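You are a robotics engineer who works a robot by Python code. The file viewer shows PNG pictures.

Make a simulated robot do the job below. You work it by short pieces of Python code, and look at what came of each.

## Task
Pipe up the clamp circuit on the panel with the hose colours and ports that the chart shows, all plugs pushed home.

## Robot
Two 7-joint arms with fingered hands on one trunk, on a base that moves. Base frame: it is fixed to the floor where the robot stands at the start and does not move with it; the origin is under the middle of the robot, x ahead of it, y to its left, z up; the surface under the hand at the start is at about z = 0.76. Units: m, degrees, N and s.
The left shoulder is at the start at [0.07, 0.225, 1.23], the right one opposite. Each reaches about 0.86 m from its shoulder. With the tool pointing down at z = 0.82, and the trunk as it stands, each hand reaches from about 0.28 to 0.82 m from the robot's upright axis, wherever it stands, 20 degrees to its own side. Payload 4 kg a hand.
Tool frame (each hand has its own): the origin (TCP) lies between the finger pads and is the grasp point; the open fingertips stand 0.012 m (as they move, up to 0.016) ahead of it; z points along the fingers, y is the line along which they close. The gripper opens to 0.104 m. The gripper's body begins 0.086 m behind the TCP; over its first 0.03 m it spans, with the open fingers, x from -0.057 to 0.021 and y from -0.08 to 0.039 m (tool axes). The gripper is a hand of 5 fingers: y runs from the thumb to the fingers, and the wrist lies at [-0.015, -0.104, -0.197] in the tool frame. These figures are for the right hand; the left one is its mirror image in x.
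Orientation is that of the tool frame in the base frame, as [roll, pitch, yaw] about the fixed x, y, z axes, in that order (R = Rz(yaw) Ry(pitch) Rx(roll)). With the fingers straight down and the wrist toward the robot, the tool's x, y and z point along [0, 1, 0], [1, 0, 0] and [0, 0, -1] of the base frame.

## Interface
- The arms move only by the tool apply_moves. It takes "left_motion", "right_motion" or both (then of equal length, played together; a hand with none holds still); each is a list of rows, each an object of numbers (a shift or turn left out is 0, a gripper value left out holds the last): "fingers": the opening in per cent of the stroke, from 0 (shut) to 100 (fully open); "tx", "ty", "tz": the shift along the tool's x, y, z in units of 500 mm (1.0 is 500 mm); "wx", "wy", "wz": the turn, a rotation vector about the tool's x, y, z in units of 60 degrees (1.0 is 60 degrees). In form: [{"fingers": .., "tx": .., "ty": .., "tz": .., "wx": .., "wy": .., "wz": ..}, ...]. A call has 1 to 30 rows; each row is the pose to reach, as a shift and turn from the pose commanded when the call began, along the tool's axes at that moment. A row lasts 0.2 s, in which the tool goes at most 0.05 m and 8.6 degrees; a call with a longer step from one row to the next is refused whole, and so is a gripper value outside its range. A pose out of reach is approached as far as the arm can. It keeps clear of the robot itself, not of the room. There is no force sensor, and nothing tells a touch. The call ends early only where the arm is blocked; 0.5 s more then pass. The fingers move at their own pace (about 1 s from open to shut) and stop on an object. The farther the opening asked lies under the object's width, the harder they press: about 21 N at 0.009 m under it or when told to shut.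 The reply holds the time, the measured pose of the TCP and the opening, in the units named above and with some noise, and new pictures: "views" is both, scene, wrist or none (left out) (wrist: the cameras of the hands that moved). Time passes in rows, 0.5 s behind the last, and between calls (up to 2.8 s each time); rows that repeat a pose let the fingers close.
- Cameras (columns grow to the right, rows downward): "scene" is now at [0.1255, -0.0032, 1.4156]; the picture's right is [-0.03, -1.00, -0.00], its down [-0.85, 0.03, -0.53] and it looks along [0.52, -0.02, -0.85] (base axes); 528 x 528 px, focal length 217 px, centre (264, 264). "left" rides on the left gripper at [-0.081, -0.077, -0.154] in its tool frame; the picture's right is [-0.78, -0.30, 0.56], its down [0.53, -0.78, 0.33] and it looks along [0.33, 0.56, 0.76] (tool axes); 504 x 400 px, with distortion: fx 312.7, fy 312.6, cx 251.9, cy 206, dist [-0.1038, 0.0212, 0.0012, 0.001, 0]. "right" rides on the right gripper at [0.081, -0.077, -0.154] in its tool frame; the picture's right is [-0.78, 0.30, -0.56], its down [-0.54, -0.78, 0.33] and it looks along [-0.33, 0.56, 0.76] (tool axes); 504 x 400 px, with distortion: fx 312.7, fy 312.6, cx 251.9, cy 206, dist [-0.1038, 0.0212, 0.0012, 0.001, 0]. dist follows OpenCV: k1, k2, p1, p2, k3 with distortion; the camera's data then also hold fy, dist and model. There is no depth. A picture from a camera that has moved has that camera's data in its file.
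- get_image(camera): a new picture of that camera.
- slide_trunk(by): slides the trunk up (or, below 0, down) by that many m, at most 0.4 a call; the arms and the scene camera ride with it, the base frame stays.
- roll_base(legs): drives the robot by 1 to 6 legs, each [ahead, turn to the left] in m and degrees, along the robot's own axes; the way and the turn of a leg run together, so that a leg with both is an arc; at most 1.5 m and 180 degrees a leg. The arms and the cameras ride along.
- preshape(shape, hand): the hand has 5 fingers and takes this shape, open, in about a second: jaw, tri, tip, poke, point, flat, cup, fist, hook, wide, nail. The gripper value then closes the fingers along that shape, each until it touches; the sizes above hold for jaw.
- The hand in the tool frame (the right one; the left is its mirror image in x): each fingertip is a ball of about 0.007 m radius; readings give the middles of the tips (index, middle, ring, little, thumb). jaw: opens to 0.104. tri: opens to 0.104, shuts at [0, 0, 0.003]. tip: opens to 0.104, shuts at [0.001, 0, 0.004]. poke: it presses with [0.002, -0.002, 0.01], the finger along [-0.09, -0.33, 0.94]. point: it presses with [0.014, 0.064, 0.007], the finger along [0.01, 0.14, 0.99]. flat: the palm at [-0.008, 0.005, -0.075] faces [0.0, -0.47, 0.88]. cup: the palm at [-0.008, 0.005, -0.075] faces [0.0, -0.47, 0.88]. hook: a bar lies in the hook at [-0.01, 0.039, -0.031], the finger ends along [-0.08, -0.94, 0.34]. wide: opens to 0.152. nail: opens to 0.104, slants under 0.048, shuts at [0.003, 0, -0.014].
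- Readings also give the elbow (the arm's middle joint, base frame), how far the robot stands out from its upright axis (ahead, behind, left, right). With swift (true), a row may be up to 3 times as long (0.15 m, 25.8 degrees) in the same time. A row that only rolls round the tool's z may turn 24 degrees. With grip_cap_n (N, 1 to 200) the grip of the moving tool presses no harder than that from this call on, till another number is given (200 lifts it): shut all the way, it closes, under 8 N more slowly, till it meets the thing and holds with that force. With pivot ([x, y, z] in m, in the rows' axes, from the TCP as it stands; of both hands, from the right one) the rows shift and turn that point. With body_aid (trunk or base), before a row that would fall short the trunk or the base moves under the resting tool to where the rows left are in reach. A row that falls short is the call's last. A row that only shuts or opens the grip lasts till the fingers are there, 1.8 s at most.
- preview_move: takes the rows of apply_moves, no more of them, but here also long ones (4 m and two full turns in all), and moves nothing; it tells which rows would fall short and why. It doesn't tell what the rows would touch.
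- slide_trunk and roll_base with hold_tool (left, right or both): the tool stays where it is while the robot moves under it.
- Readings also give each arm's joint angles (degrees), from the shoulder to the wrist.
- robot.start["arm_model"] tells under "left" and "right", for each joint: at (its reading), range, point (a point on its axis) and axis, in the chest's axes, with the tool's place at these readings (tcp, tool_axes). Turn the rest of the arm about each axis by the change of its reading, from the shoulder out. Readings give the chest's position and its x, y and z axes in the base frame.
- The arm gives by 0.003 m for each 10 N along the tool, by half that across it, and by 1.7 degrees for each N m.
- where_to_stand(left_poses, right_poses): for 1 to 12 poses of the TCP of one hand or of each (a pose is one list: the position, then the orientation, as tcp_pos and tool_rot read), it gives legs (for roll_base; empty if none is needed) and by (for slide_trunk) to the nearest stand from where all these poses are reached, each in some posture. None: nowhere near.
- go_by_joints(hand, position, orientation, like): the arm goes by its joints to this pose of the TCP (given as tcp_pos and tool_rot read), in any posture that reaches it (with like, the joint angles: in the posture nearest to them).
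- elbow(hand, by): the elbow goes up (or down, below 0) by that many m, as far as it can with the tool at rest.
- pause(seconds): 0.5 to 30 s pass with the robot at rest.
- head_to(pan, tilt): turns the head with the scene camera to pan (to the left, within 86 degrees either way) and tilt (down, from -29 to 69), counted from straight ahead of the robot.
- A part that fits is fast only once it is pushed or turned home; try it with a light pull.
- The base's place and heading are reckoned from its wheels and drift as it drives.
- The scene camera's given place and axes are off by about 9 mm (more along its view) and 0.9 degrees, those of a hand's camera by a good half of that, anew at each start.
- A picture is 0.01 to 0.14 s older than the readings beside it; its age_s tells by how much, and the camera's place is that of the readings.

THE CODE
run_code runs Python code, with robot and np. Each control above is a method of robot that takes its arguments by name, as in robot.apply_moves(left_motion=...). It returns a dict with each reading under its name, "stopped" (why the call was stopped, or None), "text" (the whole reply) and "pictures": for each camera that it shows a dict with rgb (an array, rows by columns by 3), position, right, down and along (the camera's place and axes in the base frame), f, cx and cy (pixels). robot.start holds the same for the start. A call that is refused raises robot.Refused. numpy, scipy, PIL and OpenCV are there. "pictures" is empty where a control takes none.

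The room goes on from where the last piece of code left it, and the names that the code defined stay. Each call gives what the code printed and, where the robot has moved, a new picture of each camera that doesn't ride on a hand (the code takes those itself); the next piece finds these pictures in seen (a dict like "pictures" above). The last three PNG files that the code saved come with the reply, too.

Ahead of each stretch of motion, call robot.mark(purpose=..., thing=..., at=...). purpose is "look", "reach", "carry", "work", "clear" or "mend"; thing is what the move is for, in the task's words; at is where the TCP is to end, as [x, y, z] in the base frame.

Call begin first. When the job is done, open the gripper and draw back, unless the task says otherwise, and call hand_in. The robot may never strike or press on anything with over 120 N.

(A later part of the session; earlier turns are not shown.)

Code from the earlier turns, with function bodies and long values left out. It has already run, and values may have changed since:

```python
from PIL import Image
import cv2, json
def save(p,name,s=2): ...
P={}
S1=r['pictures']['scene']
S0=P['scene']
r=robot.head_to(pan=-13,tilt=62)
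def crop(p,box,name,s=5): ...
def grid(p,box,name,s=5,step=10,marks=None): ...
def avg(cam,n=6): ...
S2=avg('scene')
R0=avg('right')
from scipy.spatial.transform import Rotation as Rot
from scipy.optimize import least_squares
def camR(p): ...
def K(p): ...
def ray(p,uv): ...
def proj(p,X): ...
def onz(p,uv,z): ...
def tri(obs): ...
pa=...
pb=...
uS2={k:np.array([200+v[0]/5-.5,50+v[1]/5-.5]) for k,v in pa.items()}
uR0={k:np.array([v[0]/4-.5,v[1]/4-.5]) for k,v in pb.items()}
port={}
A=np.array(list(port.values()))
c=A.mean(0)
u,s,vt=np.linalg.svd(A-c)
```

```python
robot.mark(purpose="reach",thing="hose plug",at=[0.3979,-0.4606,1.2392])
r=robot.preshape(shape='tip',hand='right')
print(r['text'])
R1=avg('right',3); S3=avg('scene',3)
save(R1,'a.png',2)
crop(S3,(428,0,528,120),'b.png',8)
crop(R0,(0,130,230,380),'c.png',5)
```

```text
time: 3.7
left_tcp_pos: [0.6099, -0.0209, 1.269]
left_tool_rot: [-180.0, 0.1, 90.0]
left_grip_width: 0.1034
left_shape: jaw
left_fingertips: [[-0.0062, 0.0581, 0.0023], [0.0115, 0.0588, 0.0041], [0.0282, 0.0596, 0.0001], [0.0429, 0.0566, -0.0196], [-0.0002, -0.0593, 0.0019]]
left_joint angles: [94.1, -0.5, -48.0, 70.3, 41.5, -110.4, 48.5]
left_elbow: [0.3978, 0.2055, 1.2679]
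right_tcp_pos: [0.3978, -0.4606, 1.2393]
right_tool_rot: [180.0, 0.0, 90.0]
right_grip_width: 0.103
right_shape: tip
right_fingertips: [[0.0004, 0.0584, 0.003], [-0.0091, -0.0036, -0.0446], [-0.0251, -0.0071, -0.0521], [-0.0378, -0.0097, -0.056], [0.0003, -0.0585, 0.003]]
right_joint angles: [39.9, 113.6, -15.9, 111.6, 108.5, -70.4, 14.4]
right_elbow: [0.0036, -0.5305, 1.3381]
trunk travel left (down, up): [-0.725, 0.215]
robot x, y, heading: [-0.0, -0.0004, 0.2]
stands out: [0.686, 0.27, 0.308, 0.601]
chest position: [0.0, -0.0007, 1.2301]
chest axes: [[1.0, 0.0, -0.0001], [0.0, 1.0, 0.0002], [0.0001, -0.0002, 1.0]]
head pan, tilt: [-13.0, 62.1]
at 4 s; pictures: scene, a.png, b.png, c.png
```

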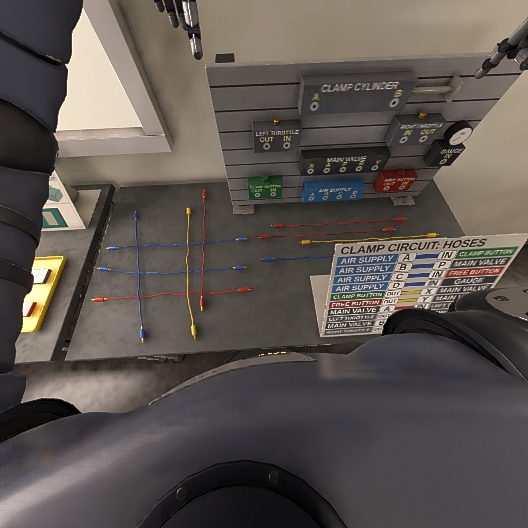

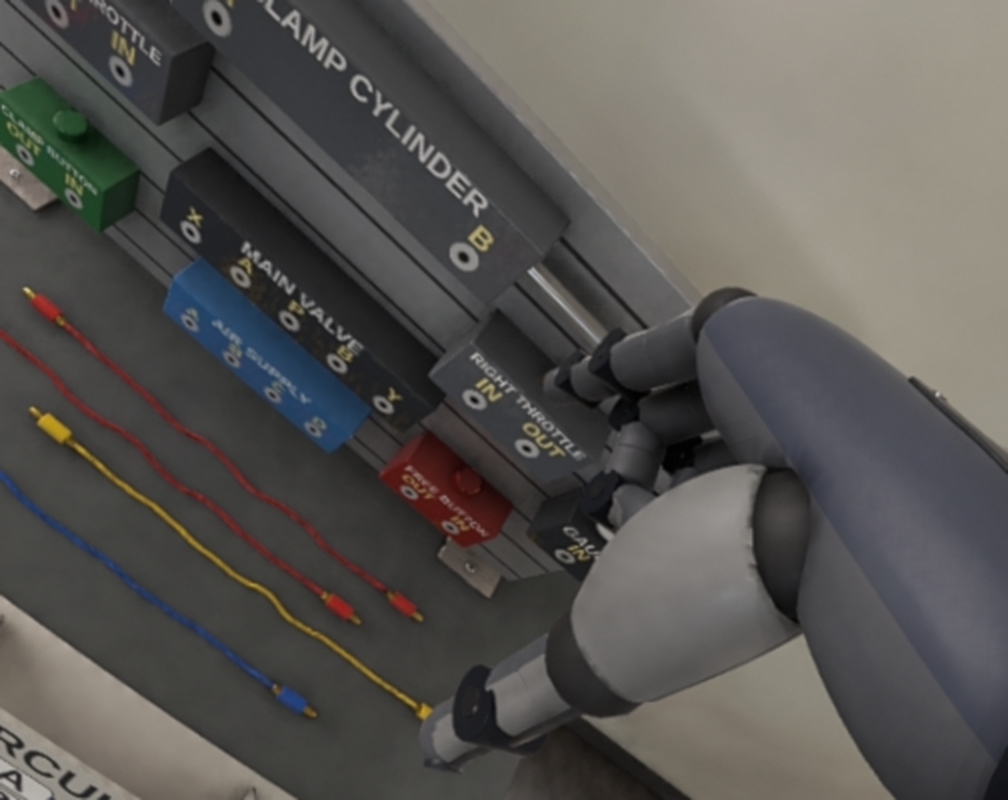

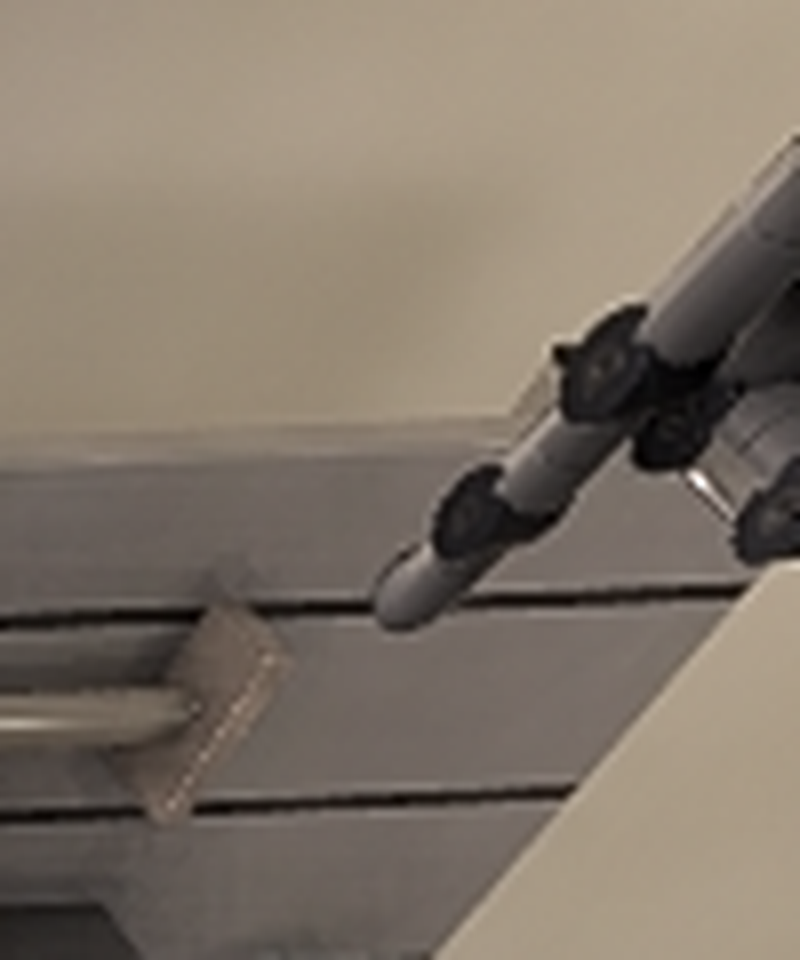

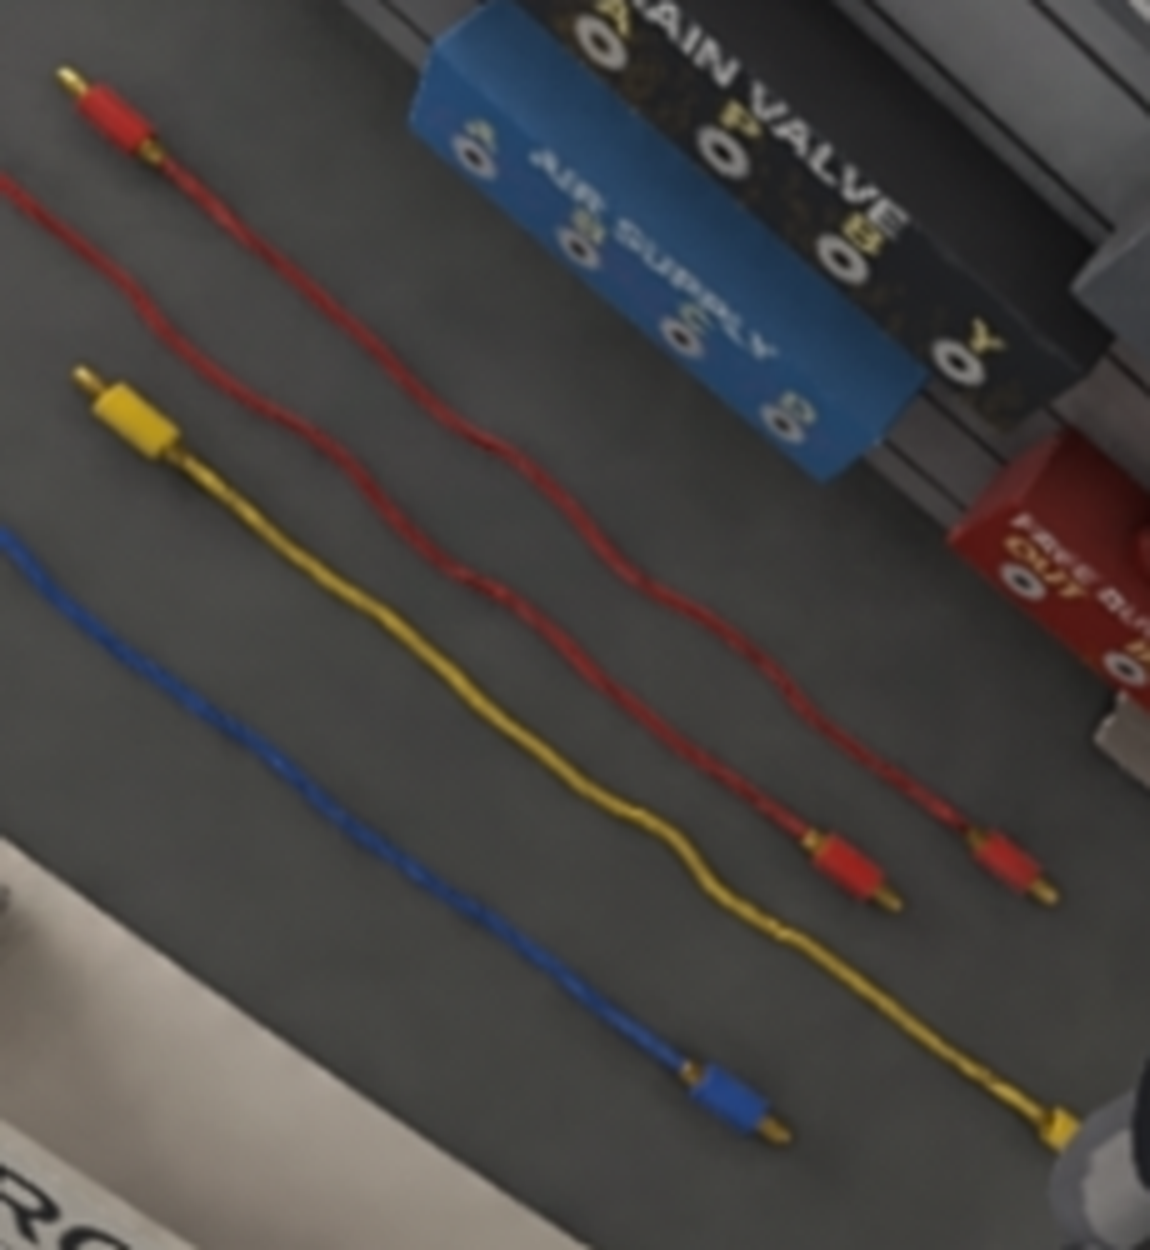

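```python
L0=avg('left',4)
grid(S1,(130,90,340,260),'a.png',7)
grid(S0,(260,70,528,260),'b.png',5)
grid(L0,(200,170,504,400),'c.png',4)
```

```text
at 4 s; pictures: a.png, b.png, c.png
```

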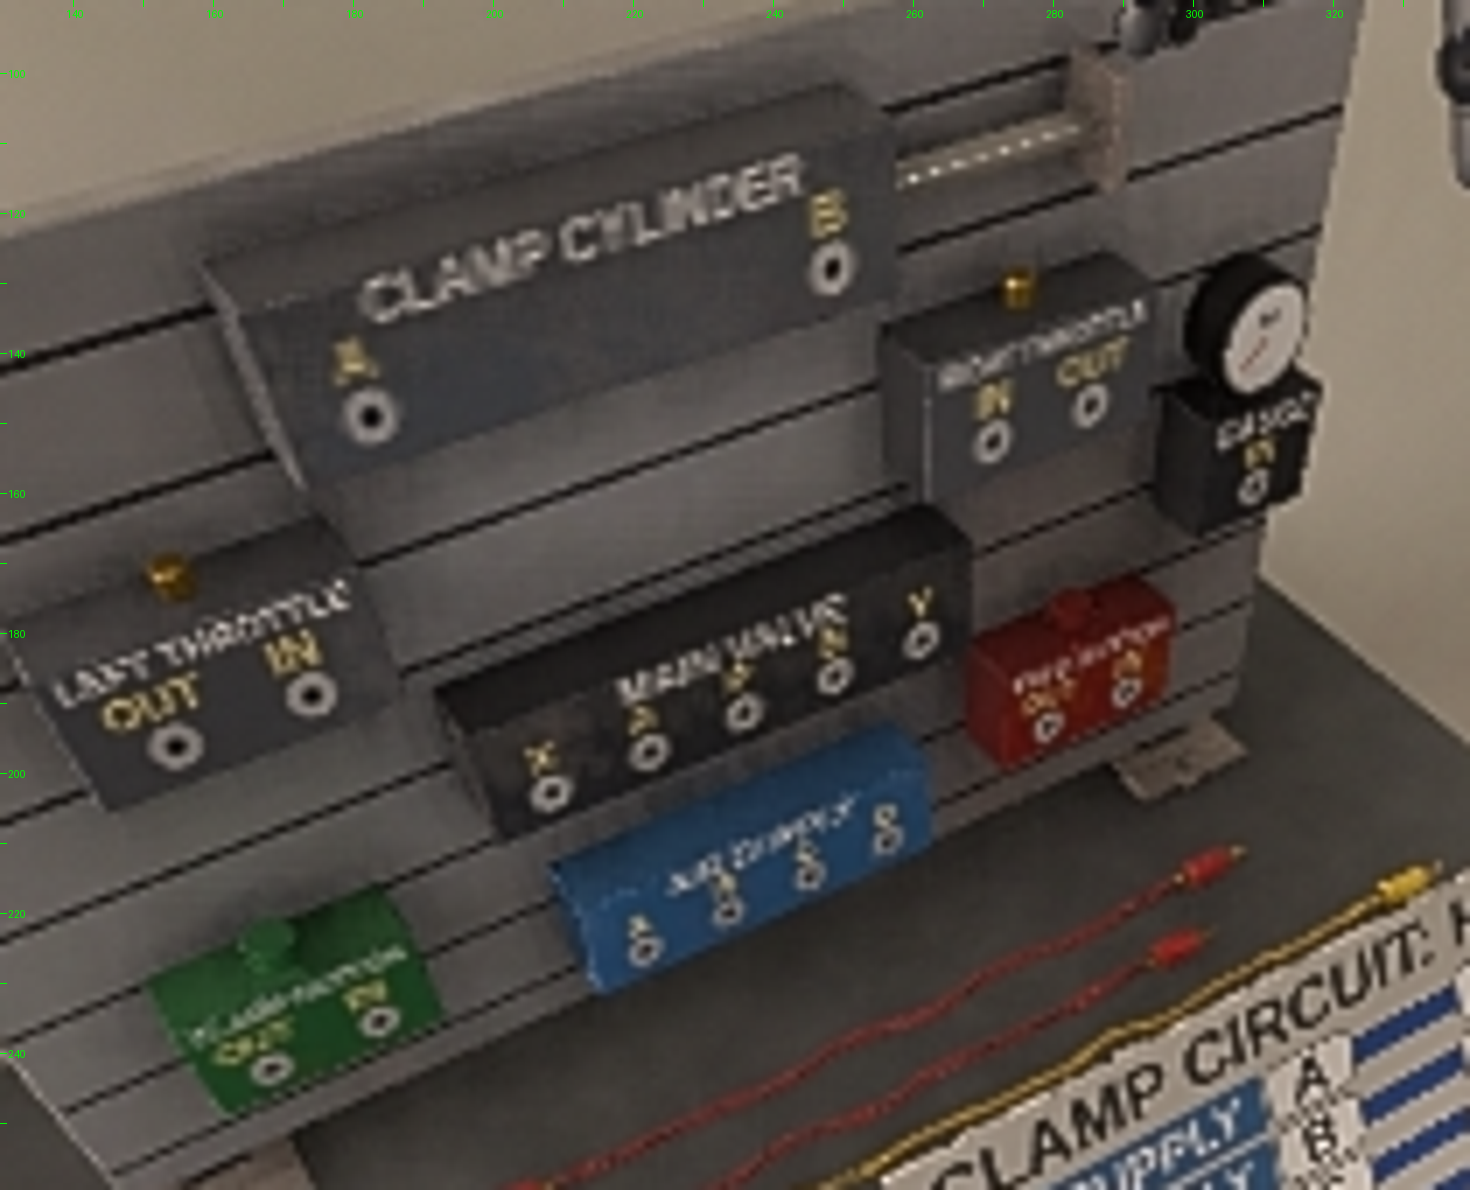

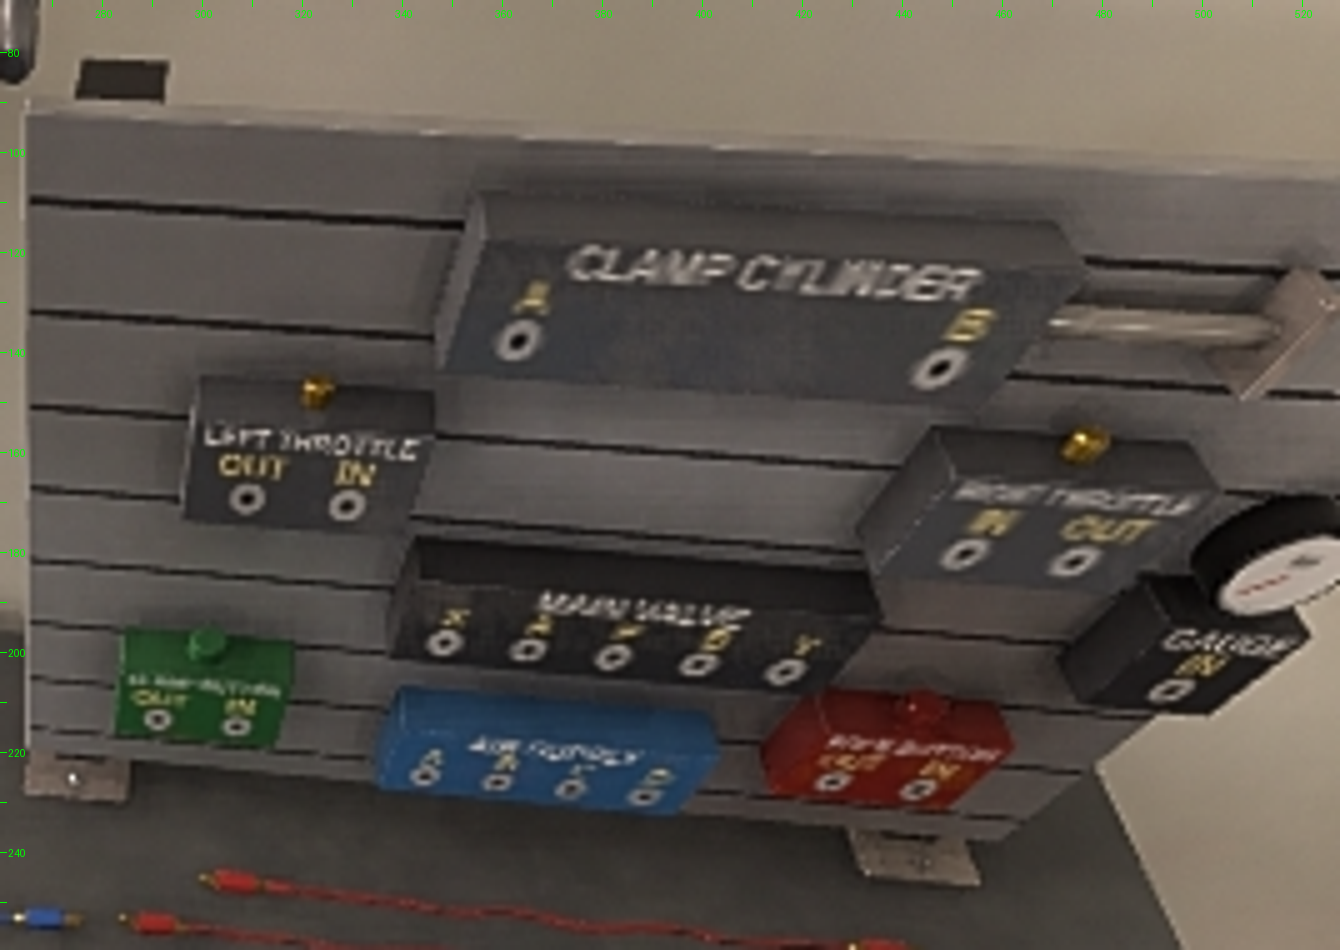

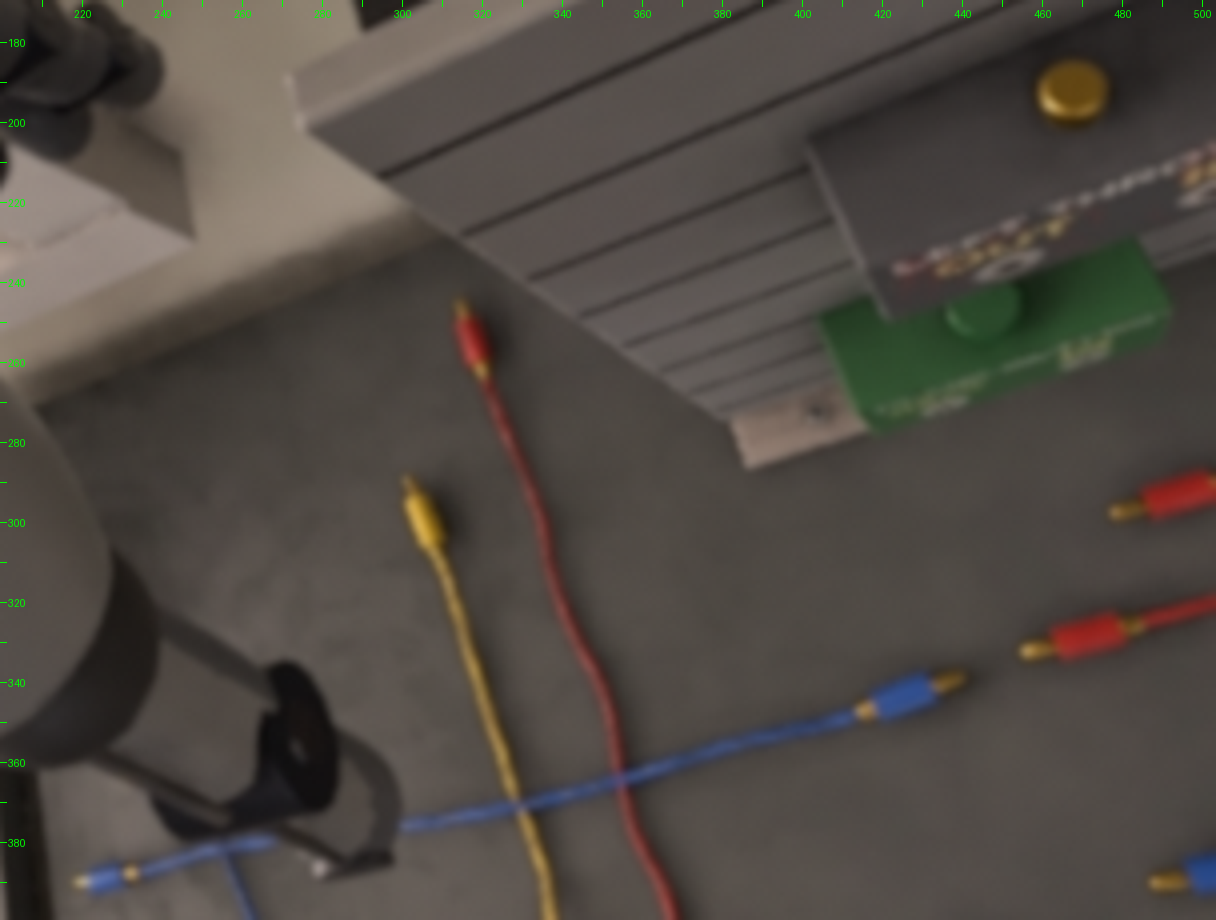

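```python
def px(box,s,v): return np.array([box[0]+v[0]/s-.5,box[1]+v[1]/s-.5])
p1={'CA':(371,416),'CB':(832,269),'LO':(176,746),'LI':(311,695),'RI':(991,441),'RO':(1090,406),'G':(1252,487),'MX':(552,792),'MA':(649,751),'MP':(743,713),'MB':(833,675),'MY':(920,639),'KO':(270,1069),'KI':(379,1021),'SA':(644,948),'SB':(728,910),'SC':(808,873),'SD':(886,837),'FO':(1047,727),'FI':(1127,691)}
p0={'CA':(518,341),'CB':(939,369),'LO':(247,499),'LI':(346,505),'RI':(965,554),'RO':(1073,561),'G':(1172,691),'MX':(445,643),'MA':(528,650),'MP':(613,657),'MB':(699,665),'MY':(786,672),'KO':(157,719),'KI':(236,726),'SA':(425,776),'SB':(497,782),'SC':(570,789),'SD':(644,795),'FO':(832,782),'FI':(918,790)}
for p,c in [(S0,'scene'),(S1,'scene'),(S2,'scene'),(S3,'scene'),(R0,'right'),(R1,'right'),(L0,'left')]: p['cam']=c
OBS=[] # (pic, name, uv, sigma)
for k in pa:
    OBS+= [(S2,k,uS2[k],0.3),(R0,k,uR0[k],0.3),(S1,k,px((130,90),7,p1[k]),0.3),(S0,k,px((260,70),5,p0[k]),0.3)]
# plug body centres on the table
tb={'r1L':(874,222),'r1R':(1362,197),'r2L':(817,266),'r2R':(1317,238),'y1L':(985,289),'y1R':(1488,260),'b1L':(835,357),'b2R':(727,275),'b2L':(210,313),'b3R':(718,390),'b3L':(176,395),'r3R':(738,479),'r3L':(156,518),'b4F':(302,181),'b4N':(329,653),'y2F':(513,164),'y2N':(535,641),'r4F':(576,94),'r4N':(568,526)}
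for k,v in tb.items(): OBS.append((S2,k,px((60,170),4,v),0.4))
for k,v in {'r1L':(115,117),'r1R':(1008,863),'r2R':(848,868),'y1L':(135,420),'b1R':(731,1098)}.items(): OBS.append((R0,k,px((0,130),5,v),0.4))
for k,v in {'r4F':(472,339),'y2F':(425,518),'b2R':(902,697),'r2L':(1089,636),'b2L':(106,878),'r1L':(1178,494)}.items(): OBS.append((L0,k,px((200,170),4,v),0.5))
OBS.append((L0,'LO',px((200,170),4,(1008,267)),0.5))
TP=list(tb)+['b1R']
ROWS=[['CA','CB'],['LO','LI'],['RI','RO'],['G'],['MX','MA','MP','MB','MY'],['KO','KI'],['SA','SB','SC','SD'],['FO','FI']]
PN=[k for r_ in ROWS for k in r_]
def T_of(r,h):
    T=np.eye(4);T[:3,:3]=Rot.from_euler('xyz',r[h+'_tool_rot'],degrees=True).as_matrix();T[:3,3]=r[h+'_tcp_pos'];return T
def tipsW(r,h):
    T=T_of(r,h);return np.array(r[h+'_fingertips'])@T[:3,:3].T+T[:3,3]
st=robot.start
FIX=[(S1,tipsW(st,'right')[4],np.array([1026/3-.5,335/3-.5]),0.8),(S1,tipsW(st,'left')[4],np.array([90/3-.5,408/3-.5]),0.8),(S0,tipsW(st,'left')[4],px((260,70),5,(12,66)),0.8),(S3,tipsW(r,'right')[0],px((428,0),8,(405,598)),0.8)]
def corr(p,o):
    q=dict(p);R=camR(p);q['position']=np.array(p['position'])+R@o[:3];R2=R@Rot.from_rotvec(o[3:]).as_matrix();q['right'],q['down'],q['along']=R2.T;return q
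def unpack(x):
    off={'scene':x[0:6],'right':x[6:12],'left':x[12:18]};psi,d,zt=x[18:21]
    n=np.array([np.cos(psi),np.sin(psi),0]);u=np.array([np.sin(psi),-np.cos(psi),0])
    pts={};i=21
    for row in ROWS:
        z=x[i];i+=1
        for k in row: pts[k]=n*d+u*x[i]+np.array([0,0,z]);i+=1
    for k in TP: pts[k]=np.array([x[i],x[i+1],zt+0.008]);i+=2
    return off,psi,d,zt,pts
def res(x):
    off,psi,d,zt,pts=unpack(x);out=[];cache={}
    for p,k,uv,s in OBS:
        if id(p) not in cache: cache[id(p)]=corr(p,off[p['cam']])
        out+=list((proj(cache[id(p)],pts[k])-uv)/s)
    for p,X,uv,s in FIX: out+=list((proj(corr(p,off[p['cam']]),X)-uv)/s)
    out+=list(x[0:3]/0.006)+list(x[3:6]/0.012)+list(x[6:9]/0.003)+list(x[9:12]/0.007)+list(x[12:15]/0.003)+list(x[15:18]/0.007)+[(zt-0.76)/0.01]
    return np.array(out)
psi=-0.193;n=np.array([np.cos(psi),np.sin(psi),0]);u=np.array([np.sin(psi),-np.cos(psi),0])
x0=[0]*18+[psi,port['MP']@n,0.76]
for row in ROWS: x0+=[port[row[0]][2]]+[port[k]@u for k in row]
for k in TP:
    o=[o for o in OBS if o[1]==k][0];x0+=list(onz(o[0],o[2],0.768)[:2])
sol=least_squares(res,x0,loss='soft_l1',x_scale=0.01)
off,psi,dP,zt,pts=unpack(sol.x);n=np.array([np.cos(psi),np.sin(psi),0]);u=np.array([np.sin(psi),-np.cos(psi),0])
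C=np.linalg.inv(sol.jac.T@sol.jac);sd=np.sqrt(np.diag(C))
print(np.sqrt(np.mean(sol.fun**2)),off,np.degrees(psi),dP,zt,sd[:21]);print(sol.fun[2*len(OBS):])
for k,v in pts.items(): print(k,v,'u %.4f v %.4f h %.4f'%(v@u,dP-v@n,v[2]-zt))
```

```text
0.49616223653923985 {'scene': array([ 0.0095,  0.0011, -0.0061, -0.0231, -0.0075,  0.0032]), 'right': array([-0.0046,  0.0005,  0.0012,  0.0071,  0.0014, -0.0101]), 'left': array([ 0.0007, -0.0002,  0.0015, -0.0043,  0.0069,  0.0013])} -9.35522858003977 0.6382218569399246 0.765931656585796 [0.0015 0.0013 0.0007 0.002  0.0022 0.0017 0.0022 0.0013 0.0019 0.0027 0.0021 0.0019 0.0021 0.0023 0.0021 0.0037 0.0033 0.0035 0.0031 0.0033 0.0041]
[-0.6083  2.7984 -0.0411  1.7815 -0.6893 -1.0789  1.5802 -0.0872  1.5806  0.1759 -1.0192 -1.929  -0.6244  0.2664 -1.5428  0.1694  0.4041  1.0191  0.1984
 -1.441   0.235  -0.0535  0.5134 -0.6148  0.986   0.1912  0.5932]
CA [ 0.6058 -0.2491  1.1409] u 0.1473 v 0.0000 h 0.3749
CB [ 0.5765 -0.4269  1.1409] u 0.3275 v 0.0000 h 0.3749
LO [ 0.623  -0.1445  1.0509] u 0.0413 v 0.0000 h 0.2850
LI [ 0.6146 -0.1957  1.0509] u 0.0932 v 0.0000 h 0.2850
RI [ 0.5645 -0.4996  1.0507] u 0.4012 v 0.0000 h 0.2848
RO [ 0.5561 -0.5508  1.0507] u 0.4531 v 0.0000 h 0.2848
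G [ 0.5384 -0.6582  0.9761] u 0.5619 v 0.0000 h 0.2102
MX [ 0.6019 -0.2726  0.9662] u 0.1711 v 0.0000 h 0.2002
MA [ 0.5942 -0.3197  0.9662] u 0.2188 v -0.0000 h 0.2002
MP [ 0.5863 -0.3671  0.9662] u 0.2669 v 0.0000 h 0.2002
MB [ 0.5785 -0.4146  0.9662] u 0.3150 v 0.0000 h 0.2002
MY [ 0.5707 -0.4619  0.9662] u 0.3630 v 0.0000 h 0.2002
KO [ 0.6279 -0.1148  0.8814] u 0.0112 v 0.0000 h 0.1155
KI [ 0.6195 -0.1659  0.8814] u 0.0630 v 0.0000 h 0.1155
SA [ 0.5981 -0.2958  0.8525] u 0.1947 v 0.0000 h 0.0866
SB [ 0.5903 -0.3431  0.8525] u 0.2426 v 0.0000 h 0.0866
SC [ 0.5825 -0.3903  0.8525] u 0.2904 v 0.0000 h 0.0866
SD [ 0.5747 -0.4377  0.8525] u 0.3384 v 0.0000 h 0.0866
FO [ 0.5581 -0.5384  0.8811] u 0.4406 v 0.0000 h 0.1152
FI [ 0.5496 -0.5899  0.8811] u 0.4927 v 0.0000 h 0.1152
r1L [ 0.5706 -0.1771  0.7739] u 0.0820 v 0.0464 h 0.0080
r1R [ 0.495  -0.6185  0.7739] u 0.5298 v 0.0493 h 0.0080
r2L [ 0.5362 -0.116   0.7739] u 0.0273 v 0.0903 h 0.0080
r2R [ 0.4628 -0.5567  0.7739] u 0.4741 v 0.0910 h 0.0080
y1L [ 0.4793 -0.252   0.7739] u 0.1707 v 0.1244 h 0.0080
y1R [ 0.4058 -0.6923  0.7739] u 0.6172 v 0.1253 h 0.0080
b1L [ 0.4431 -0.1099  0.7739] u 0.0364 v 0.1832 h 0.0080
b2R [ 0.5441 -0.0362  0.7739] u -0.0528 v 0.0954 h 0.0080
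b2L [0.6089 0.4072 0.7739] u -0.5008 v 0.1036 h 0.0080
b3R [ 0.4352 -0.0091  0.7739] u -0.0618 v 0.2073 h 0.0080
b3L [0.5327 0.4275 0.7739] u -0.5084 v 0.1821 h 0.0080
r3R [ 0.3553 -0.0109  0.7739] u -0.0470 v 0.2858 h 0.0080
r3L [0.426  0.432  0.7739] u -0.4955 v 0.2881 h 0.0080
b4F [0.7394 0.3339 0.7739] u -0.4496 v -0.0371 h 0.0080
b4N [0.2923 0.2993 0.7739] u -0.3428 v 0.3985 h 0.0080
y2F [0.7137 0.1387 0.7739] u -0.2528 v -0.0435 h 0.0080
y2N [0.2673 0.1543 0.7739] u -0.1957 v 0.3996 h 0.0080
r4F [0.7897 0.0717 0.7739] u -0.1991 v -0.1293 h 0.0080
r4N [0.3475 0.1227 0.7739] u -0.1776 v 0.3153 h 0.0080
b1R [ 0.3698 -0.5532  0.7739] u 0.4858 v 0.1834 h 0.0080
at 4 s; pictures: none, as the robot has not moved
```

```python
import time
U0=0.267
def W(U,v,h): return n*(dP-v)+u*(U+U0)+np.array([0,0,zt+h])
def UVH(X): X=np.array(X); return np.stack([X@u-U0,dP-X@n,X[...,2]-zt],-1)
def cc(p): return corr(p,off[p['cam']])
for nm,v in {'chart front-left':(1041,668),'chart back-left':(1000,424),'table FL':(22,765),'table back-left':(240,68),'table front':(1083,697),'table right1':(1495,35),'table right2':(1598,215),'panel foot L':(692,178),'panel foot R':(1420,138)}.items():
    print(nm,UVH(onz(cc(S2),px((60,170),4,v),zt)))
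X,e=tri([(cc(S2),px((60,170),4,(1101,296))),(cc(S1),np.array([770/3-.5,773/3-.5])),(cc(S0),np.array([733/2-.5,552/2-.5]))]);print(UVH(X),e)
d=ray(cc(S2),px((60,170),4,(1101,296)));o=cc(S2)['position']
for h in [0.16,0.18,0.2,0.22,0.24]:
    print(h,UVH(onz(cc(S2),px((60,170),4,(1101,296)),zt+h)),UVH(onz(cc(S1),(1160/3,570/3),zt+h)))
for uv in [(0,298),(130,397)]:
    print('chart back foot in R0',UVH(onz(cc(R0),uv,zt)))
AM=robot.start['arm_model']
def fk(h,q,chest):
    m=AM[h];T=np.eye(4);P_=[];Ax=[]
    for i in range(7):
        a=np.array(m['axis'][i]);a=a/np.linalg.norm(a);p=np.array(m['point'][i])
        P_.append(T[:3,:3]@p+T[:3,3]);Ax.append(T[:3,:3]@a)
        R=Rot.from_rotvec(a*np.radians(q[i]-m['at'][i])).as_matrix();D=np.eye(4);D[:3,:3]=R;D[:3,3]=p-R@p;T=T@D
    E=np.eye(4);E[:3,:3]=np.array(m['tool_axes']).T;E[:3,3]=m['tcp'];T=T@E;T[:3,3]+=chest
    return T,np.array(P_)+chest,np.array(Ax)
T,P_,Ax=fk('right',r['right_joint angles'],np.array(r['chest position']));print(T,P_)
```

```text
chart front-left [-0.1011  0.4403  0.    ]
chart back-left [-0.1006  0.2496  0.    ]
table FL [-0.8122  0.4589  0.    ]
table back-left [-0.8162 -0.1975 -0.    ]
table front [-0.0751  0.4616  0.    ]
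table right1 [ 0.4781 -0.1515  0.    ]
table right2 [0.4776 0.079  0.    ]
panel foot L [-0.3518 -0.0218  0.    ]
panel foot R [ 0.35   -0.0218  0.    ]
[-0.0936  0.2818  0.2471] [np.float64(0.0013917074737098112), np.float64(0.0003878519753413671), np.float64(0.0010298927662377895)]
0.16 [-0.0592  0.2299  0.16  ] [0.4623 0.233  0.16  ]
0.18 [-0.0675  0.2419  0.18  ] [0.4346 0.245  0.18  ]
0.2 [-0.0757  0.2538  0.2   ] [0.4068 0.257  0.2   ]
0.22 [-0.0839  0.2658  0.22  ] [0.3791 0.269  0.22  ]
0.24 [-0.0922  0.2777  0.24  ] [0.3514 0.281  0.24  ]
chart back foot in R0 [-0.0268  0.2502  0.    ]
chart back foot in R0 [0.2449 0.2612 0.    ]
[[-0.0014  1.      0.0001  0.3976]
 [ 1.      0.0014  0.001  -0.4595]
 [ 0.001   0.0001 -1.      1.239 ]
 [ 0.      0.      0.      1.    ]] [[ 0.0698 -0.1554  1.2302]
 [ 0.0698 -0.2254  1.2302]
 [ 0.0444 -0.3162  1.2607]
 [ 0.0031 -0.53    1.3401]
 [ 0.0972 -0.5245  1.3769]
 [ 0.2932 -0.4749  1.4362]
 [ 0.3263 -0.4748  1.3923]]
at 4 s; pictures: none, as the robot has not moved
```

```python
ZZ=np.array([0,0,1.])
def Rgrip(phi,th=32,roll=0,pitch=0,hand='right'):
    # plug direction phi (deg, 0 = into panel, + = left); th tilt; roll + = hand leans to its own side
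    a=n*np.cos(np.radians(phi))-u*np.sin(np.radians(phi));t=np.radians(th)
    z=a*np.sin(t)-ZZ*np.cos(t);x=a*np.cos(t)+ZZ*np.sin(t)
    if hand=='left': x=-x
    R=np.stack([x,np.cross(z,x),z],1)
    R=Rot.from_rotvec(a*np.radians(roll)*(1 if hand=='right' else -1)).as_matrix()@R
    return Rot.from_rotvec(np.cross(a,ZZ)*np.radians(pitch)).as_matrix()@R
def TT(p,R): T=np.eye(4);T[:3,:3]=R;T[:3,3]=p;return T
def jac(T,P_,Ax): return np.vstack([np.cross(Ax,T[:3,3]-P_).T,Ax.T])
def ik(h,Tg,q0,chest,it=60):
    q=np.array(q0,float);rg=np.array(AM[h]['range'])
    for i in range(it):
        T,P_,Ax=fk(h,q,chest);e=np.r_[Tg[:3,3]-T[:3,3],0.3*Rot.from_matrix(Tg[:3,:3]@T[:3,:3].T).as_rotvec()]
        if np.linalg.norm(e)<2e-4: return q,True
        J=jac(T,P_,Ax);J[3:]*=0.3
        dq=np.degrees(J.T@np.linalg.solve(J@J.T+1e-4*np.eye(6),e));dq*=min(1,20/np.abs(dq).max());q=np.clip(q+dq,rg[:,0]+2,rg[:,1]-2)
    return q,False
CH=dict(U=(-0.10,0.335),top=(0.287,0.255),bot=(0.44,0.0))
def dchart(X):
    p=UVH(X).reshape(-1,3);a=np.array(CH['bot']);b=np.array(CH['top']);t=np.clip((p[:,1:]-a)@(b-a)/((b-a)@(b-a)),0,1)
    dU=p[:,0]-np.clip(p[:,0],*CH['U']);return np.sqrt(dU**2+((p[:,1:]-a-t[:,None]*(b-a))**2).sum(1))
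def armballs(h,q,chest):
    T,P_,Ax=fk(h,q,chest);s=np.linspace(0,1,12)[:,None];m=1 if h=='right' else -1
    hb=np.array([[0.081*m,-0.077,-0.154],[-0.018*m,-0.05,-0.13],[-0.02*m,0,-0.085],[-0.03*m,0.015,-0.05]])@T[:3,:3].T+T[:3,3]
    B=np.vstack([P_[5]*(1-s)+P_[3]*s,P_[3]*(1-s)+P_[1]*s,hb]);rad=np.r_[0.038+0.017*s[:,0],np.full(12,0.058),0.02,0.045,0.04,0.028]
    return B,rad
def clear(h,q,chest):
    B,rad=armballs(h,q,chest);p=UVH(B);ins=(np.abs(p[:,0])<0.35+rad)&(p[:,2]<0.5+rad)
    return (dchart(B)-rad).min(),((p[:,1]-rad)[ins].min() if ins.any() else 1)
rng=np.random.default_rng(0)
def sols(h,Tg,chest,N=60):
    rg=np.array(AM[h]['range']);out=[]
    for i in range(N):
        q,ok=ik(h,Tg,rng.uniform(rg[:,0]*0.8,rg[:,1]*0.8),chest)
        if ok: out.append((clear(h,q,chest),q,UVH(fk(h,q,chest)[1][3])))
    return sorted(out,key=lambda o:-o[0][0])
def pk(k): return pts[k]+np.array([0,0,0.003])
t0=time.time()
for dz in [0,0.12]:
    chest=np.array([0,0,1.23+dz]);print('dz',dz)
    for nm,Tg in [('b1R',TT(pk('b1R'),Rgrip(-90))),('r1L',TT(pk('r1L'),Rgrip(90))),('r2L',TT(pk('r2L'),Rgrip(90))),('y1L',TT(pk('y1L'),Rgrip(90))),('b1L',TT(pk('b1L'),Rgrip(90))),('b3R',TT(pk('b3R'),Rgrip(-90))),('b4N',TT(pk('b4N'),Rgrip(180))),('SC',TT(pts['SC']-n*0.04,Rgrip(0,roll=20))),('KO',TT(pts['KO']-n*0.04,Rgrip(0,roll=0))),('CB',TT(pts['CB']-n*0.04,Rgrip(0,roll=20)))]:
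        s_=sols('right',Tg,chest,30)
        print(nm,len(s_))
        for o in (s_[:1]+s_[len(s_)//2:len(s_)//2+1]): print('   ',np.round(o[0],3),np.round(o[1]),np.round(o[2],2))
print(time.time()-t0)
```

```text
dz 0
b1R 12
    [0.094 0.041] [ 83.   8. 145.  64.   8.  58.  -2.] [-0.05  0.21  0.41]
    [-0.019  0.041] [  46.   54.  -73.   64. -117.  107.   31.] [0.17 0.34 0.32]
r1L 21
    [0.059 0.003] [ 86. -21. 145.  90. 152.  60.  85.] [-0.21  0.24  0.43]
    [-0.015  0.003] [ 17. -19.  33.  90.  16. -69. -17.] [-0.17  0.44  0.17]
r2L 18
    [0.025 0.047] [  77.   38. -129.   97.   -8.  -33.  155.] [0.09 0.25 0.39]
    [-0.032  0.047] [  3.  -6.   4.  97.  19. -59.  10.] [-0.1   0.5   0.14]
y1L 17
    [0.016 0.081] [  85.  -12.  145.  103.  -30.  -77. -106.] [-0.16  0.22  0.42]
    [-0.04   0.081] [ -5.   6.  17. 103.  40. -65.   0.] [-0.01  0.54  0.14]
b1L 10
    [-0.019  0.14 ] [-12. -21.  13. 113.  18. -64.  -6.] [-0.16  0.59  0.16]
    [-0.032  0.14 ] [ -14.   -7.    2.  113. -160.   59. -170.] [-0.09  0.6   0.14]
b3R 0
b4N 5
    [0.06  0.268] [  40.  -18.  -78.   52. -102.   53.  162.] [-0.21  0.35  0.23]
    [0.059 0.266] [ 42. -18. -80.  52.  81. -52. -18.] [-0.21  0.35  0.24]
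SC 16
    [0.088 0.033] [101. -19. 143. 105. -33. -21. -15.] [-0.2   0.24  0.51]
    [-0.039  0.033] [  18.   47.  -27.  105. -162.   89.  -37.] [0.16 0.41 0.25]
KO 13
    [0.184 0.033] [ 100.   -8. -145.   79.  -93.   77.   17.] [-0.17  0.22  0.51]
    [0.069 0.033] [  24.  -21.  -18.   79.  -59. -100.  119.] [-0.2   0.41  0.19]
CB 14
    [0.212 0.062] [ -63.  107.   76.  111. -111.   95.  -30.] [0.23 0.38 0.51]
    [0.194 0.062] [ 104.   73.  -88.  111. -114.   99.  -32.] [0.23 0.37 0.49]
dz 0.12
b1R 14
    [0.056 0.041] [  56.   28. -145.   24.  -59.   77.   18.] [0.05 0.28 0.4 ]
    [0.015 0.041] [  39.   31.  -56.   24. -138.   93.   16.] [0.07 0.32 0.36]
r1L 22
    [0.053 0.003] [ 68. -13. 145.  64. 157.  52.  82.] [-0.17  0.25  0.45]
    [-0.024  0.003] [  30.   34.  -65.   64. -147.   12. -114.] [0.09 0.36 0.34]
r2L 22
    [0.034 0.047] [  67.   22. -143.   73.  -31.  -33. -170.] [0.01 0.24 0.45]
    [-0.036  0.047] [   5.    4.   -7.   73. -149.   35. -170.] [-0.05  0.48  0.26]
y1L 21
    [0.008 0.081] [  66.   -8.  145.   79.  -23.  -70. -106.] [-0.14  0.25  0.44]
    [-0.034  0.081] [  4.  41. -36.  79.  55. -15.  28.] [0.14 0.47 0.33]
b1L 16
    [-0.016  0.14 ] [ -8. -21.  21.  89.  29. -47. -24.] [-0.16  0.58  0.27]
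    [-0.035  0.14 ] [ 12.  37. -61.  89. -11. -26. 102.] [0.12 0.44 0.32]
b3R 0
b4N 0
SC 21
    [0.089 0.033] [  84.   41. -145.   88.   38.  -47. -156.] [0.11 0.25 0.54]
    [0.08  0.033] [  70.   50. -121.   88.   34.  -56. -170.] [0.15 0.29 0.5 ]
KO 12
    [0.18  0.033] [  78.   -8. -142.   60.   72.  -79. -165.] [-0.16  0.23  0.5 ]
    [0.067 0.033] [  52.    5.  -87.   60. -162.  101.   -7.] [-0.09  0.27  0.38]
CB 8
    [0.212 0.062] [  61.   73.  -61.  114. -129.   92.  -28.] [0.23 0.38 0.54]
    [0.212 0.062] [-41. 119.  24. 114.  66. -65. 168.] [0.2  0.36 0.7 ]
21.820898056030273
at 4 s; pictures: none, as the robot has not moved
```

```python
def shoulder(Ub,vb,head,hs,hand='right'):
    a=np.radians(head);f=n*np.cos(a)-u*np.sin(a);l=np.cross(ZZ,f)
    return W(Ub,vb,hs)+0.07*f+0.225*l*(1 if hand=='left' else -1)
def swclear(Tg,S,sw,hand='right'):
    m=1 if hand=='right' else -1
    Wr=Tg[:3,3]+Tg[:3,:3]@np.array([-0.015*m,-0.104,-0.197]);d=Wr-S;D=np.linalg.norm(d);l1,l2=0.331,0.311
    if D>0.632: return np.nan
    e=d/D;a=(l1*l1-l2*l2+D*D)/(2*D);rr=np.sqrt(l1*l1-a*a);dn=-ZZ+e*e[2];dn/=np.linalg.norm(dn);out=np.cross(e,ZZ)*m;out/=np.linalg.norm(out)
    E=S+e*a+rr*(dn*np.cos(np.radians(sw))+out*np.sin(np.radians(sw)));s=np.linspace(0,1,15)[:,None]
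    B=np.vstack([Wr*(1-s)+E*s,E*(1-s)+S*s]);rad=np.r_[0.038+0.017*s[:,0],np.full(15,0.058)]
    return (dchart(B)-rad).min()
poses=[('b1R',TT(pk('b1R'),Rgrip(-90))),('r1L',TT(pk('r1L'),Rgrip(90))),('r2L',TT(pk('r2L'),Rgrip(90))),('y1L',TT(pk('y1L'),Rgrip(90))),('stage',TT(W(-0.3,0.07,0.01),Rgrip(90))),('stage2',TT(W(-0.22,0.23,0.01),Rgrip(135))),('b4N',TT(pk('b4N'),Rgrip(180))),('y2N',TT(pk('y2N'),Rgrip(180))),('SC',TT(pts['SC']-n*0.05,Rgrip(0,roll=10))),('FI',TT(pts['FI']-n*0.05,Rgrip(0,roll=10))),('G',TT(pts['G']-n*0.02,Rgrip(0,roll=0)))]
sws=[-30,0,30,60,90,120,150]
for stand in [(-0.267,0.638,9.4,0.464),(-0.267,0.638,9.4,0.58),(-0.267,0.638,30,0.58),(-0.267,0.638,45,0.62),(-0.42,0.62,15,0.54)]:
    S=shoulder(*stand);print(stand,UVH(S),sws)
    for nm,Tg in poses: print('  %-7s'%nm,np.round([swclear(Tg,S,s)*100 for s in sws],0))
```

```text
(-0.267, 0.638, 9.4, 0.464) [-0.0565  0.5322  0.464 ] [-30, 0, 30, 60, 90, 120, 150]
  b1R     [-5. -5. -5. -4. -3.  3.  7.]
  r1L     [-2. -5. -5. -4. -3.  4.  7.]
  r2L     [ 0. -4. -5. -5. -3.  3.  5.]
  y1L     [-4. -4. -4. -4. -4. -3.  1.]
  stage   [ 4. -3. -5. -5. -1.  5.  7.]
  stage2  [-3. -4. -4. -4. -4. -0.  2.]
  b4N     [17. 11.  7.  6.  8. 13. 18.]
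  y2N     [13.  5. -2. -6.  1.  9. 15.]
  SC      [-3. -4. -4. -4.  2.  7.  8.]
  FI      [-5. -5. -4. -2.  2.  6.  8.]
  G       [-5. -4. -1.  4.  9. 13. 15.]
(-0.267, 0.638, 9.4, 0.58) [-0.0565  0.5322  0.58  ] [-30, 0, 30, 60, 90, 120, 150]
  b1R     [-1. -2. -1. -0.  2.  4.  6.]
  r1L     [-4. -4. -4. -4. -0.  4.  6.]
  r2L     [-1. -4. -4. -4. -1.  2.  4.]
  y1L     [-4. -3. -4. -3. -4. -2.  0.]
  stage   [ 3. -1. -4. -4.  0.  4.  6.]
  stage2  [-4. -4. -4. -4. -4. -0.  2.]
  b4N     [nan nan nan nan nan nan nan]
  y2N     [14.  9.  4.  1.  5. 11. 16.]
  SC      [-3. -3. -3. -1.  4.  7.  8.]
  FI      [-1. -2. -1.  1.  4.  7.  8.]
  G       [ 2.  2.  4.  7. 11. 14. 15.]
(-0.267, 0.638, 30, 0.58) [-0.1071  0.4649  0.58  ] [-30, 0, 30, 60, 90, 120, 150]
  b1R     [-2. -4. -4. -2.  2.  6.  9.]
  r1L     [-1. -4. -4. -5. -0.  5.  8.]
  r2L     [ 1. -3. -4. -5. -1.  4.  6.]
  y1L     [-4. -4. -3. -4. -4. -3.  1.]
  stage   [ 5. -0. -4. -5.  2.  6.  9.]
  stage2  [-2. -4. -4. -4. -4.  0.  3.]
  b4N     [18. 13.  9. 10. 14. 19. 24.]
  y2N     [14.  7.  1. -1.  7. 14. 19.]
  SC      [-2. -4. -3. -1.  4.  7.  8.]
  FI      [-2. -3. -1.  1.  4.  7.  8.]
  G       [-1.  0.  3.  7. 11. 14. 15.]
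(-0.267, 0.638, 45, 0.62) [-0.1574  0.4294  0.62  ] [-30, 0, 30, 60, 90, 120, 150]
  b1R     [3. 1. 1. 2. 4. 6. 9.]
  r1L     [ 1. -3. -4. -4.  0.  5.  8.]
  r2L     [ 3. -0. -4. -4. -2.  3.  6.]
  y1L     [-4. -4. -3. -4. -3. -3.  0.]
  stage   [ 7.  2. -2. -4.  2.  6.  9.]
  stage2  [-1. -4. -3. -4. -4. -1.  2.]
  b4N     [19. 13.  9. 12. 18. 24. 28.]
  y2N     [15.  9.  2.  2.  9. 16. 21.]
  SC      [ 1. -3. -2.  0.  4.  7.  8.]
  FI      [ 1. -1.  0.  2.  5.  7.  8.]
  G       [ 4.  2.  5.  9. 12. 14. 15.]
(-0.42, 0.62, 15, 0.54) [-0.2208  0.4942  0.54  ] [-30, 0, 30, 60, 90, 120, 150]
  b1R     [nan nan nan nan nan nan nan]
  r1L     [ 4. -1. -4. -4. -3.  2.  6.]
  r2L     [ 5.  2. -3. -4. -4. -0.  4.]
  y1L     [-3. -4. -4. -4. -4. -4. -1.]
  stage   [10.  5.  0. -4. -3.  3.  7.]
  stage2  [ 1. -2. -4. -4. -4. -3.  0.]
  b4N     [25. 15.  8.  6. 13. 22. 28.]
  y2N     [20. 14.  6.  0.  3. 12. 19.]
  SC      [ 1. -3. -4. -2.  2.  5.  7.]
  FI      [-2. -3. -1.  1.  4.  6.  8.]
  G       [ 2.  2.  4.  7. 11. 13. 15.]
at 4 s; pictures: none, as the robot has not moved
```

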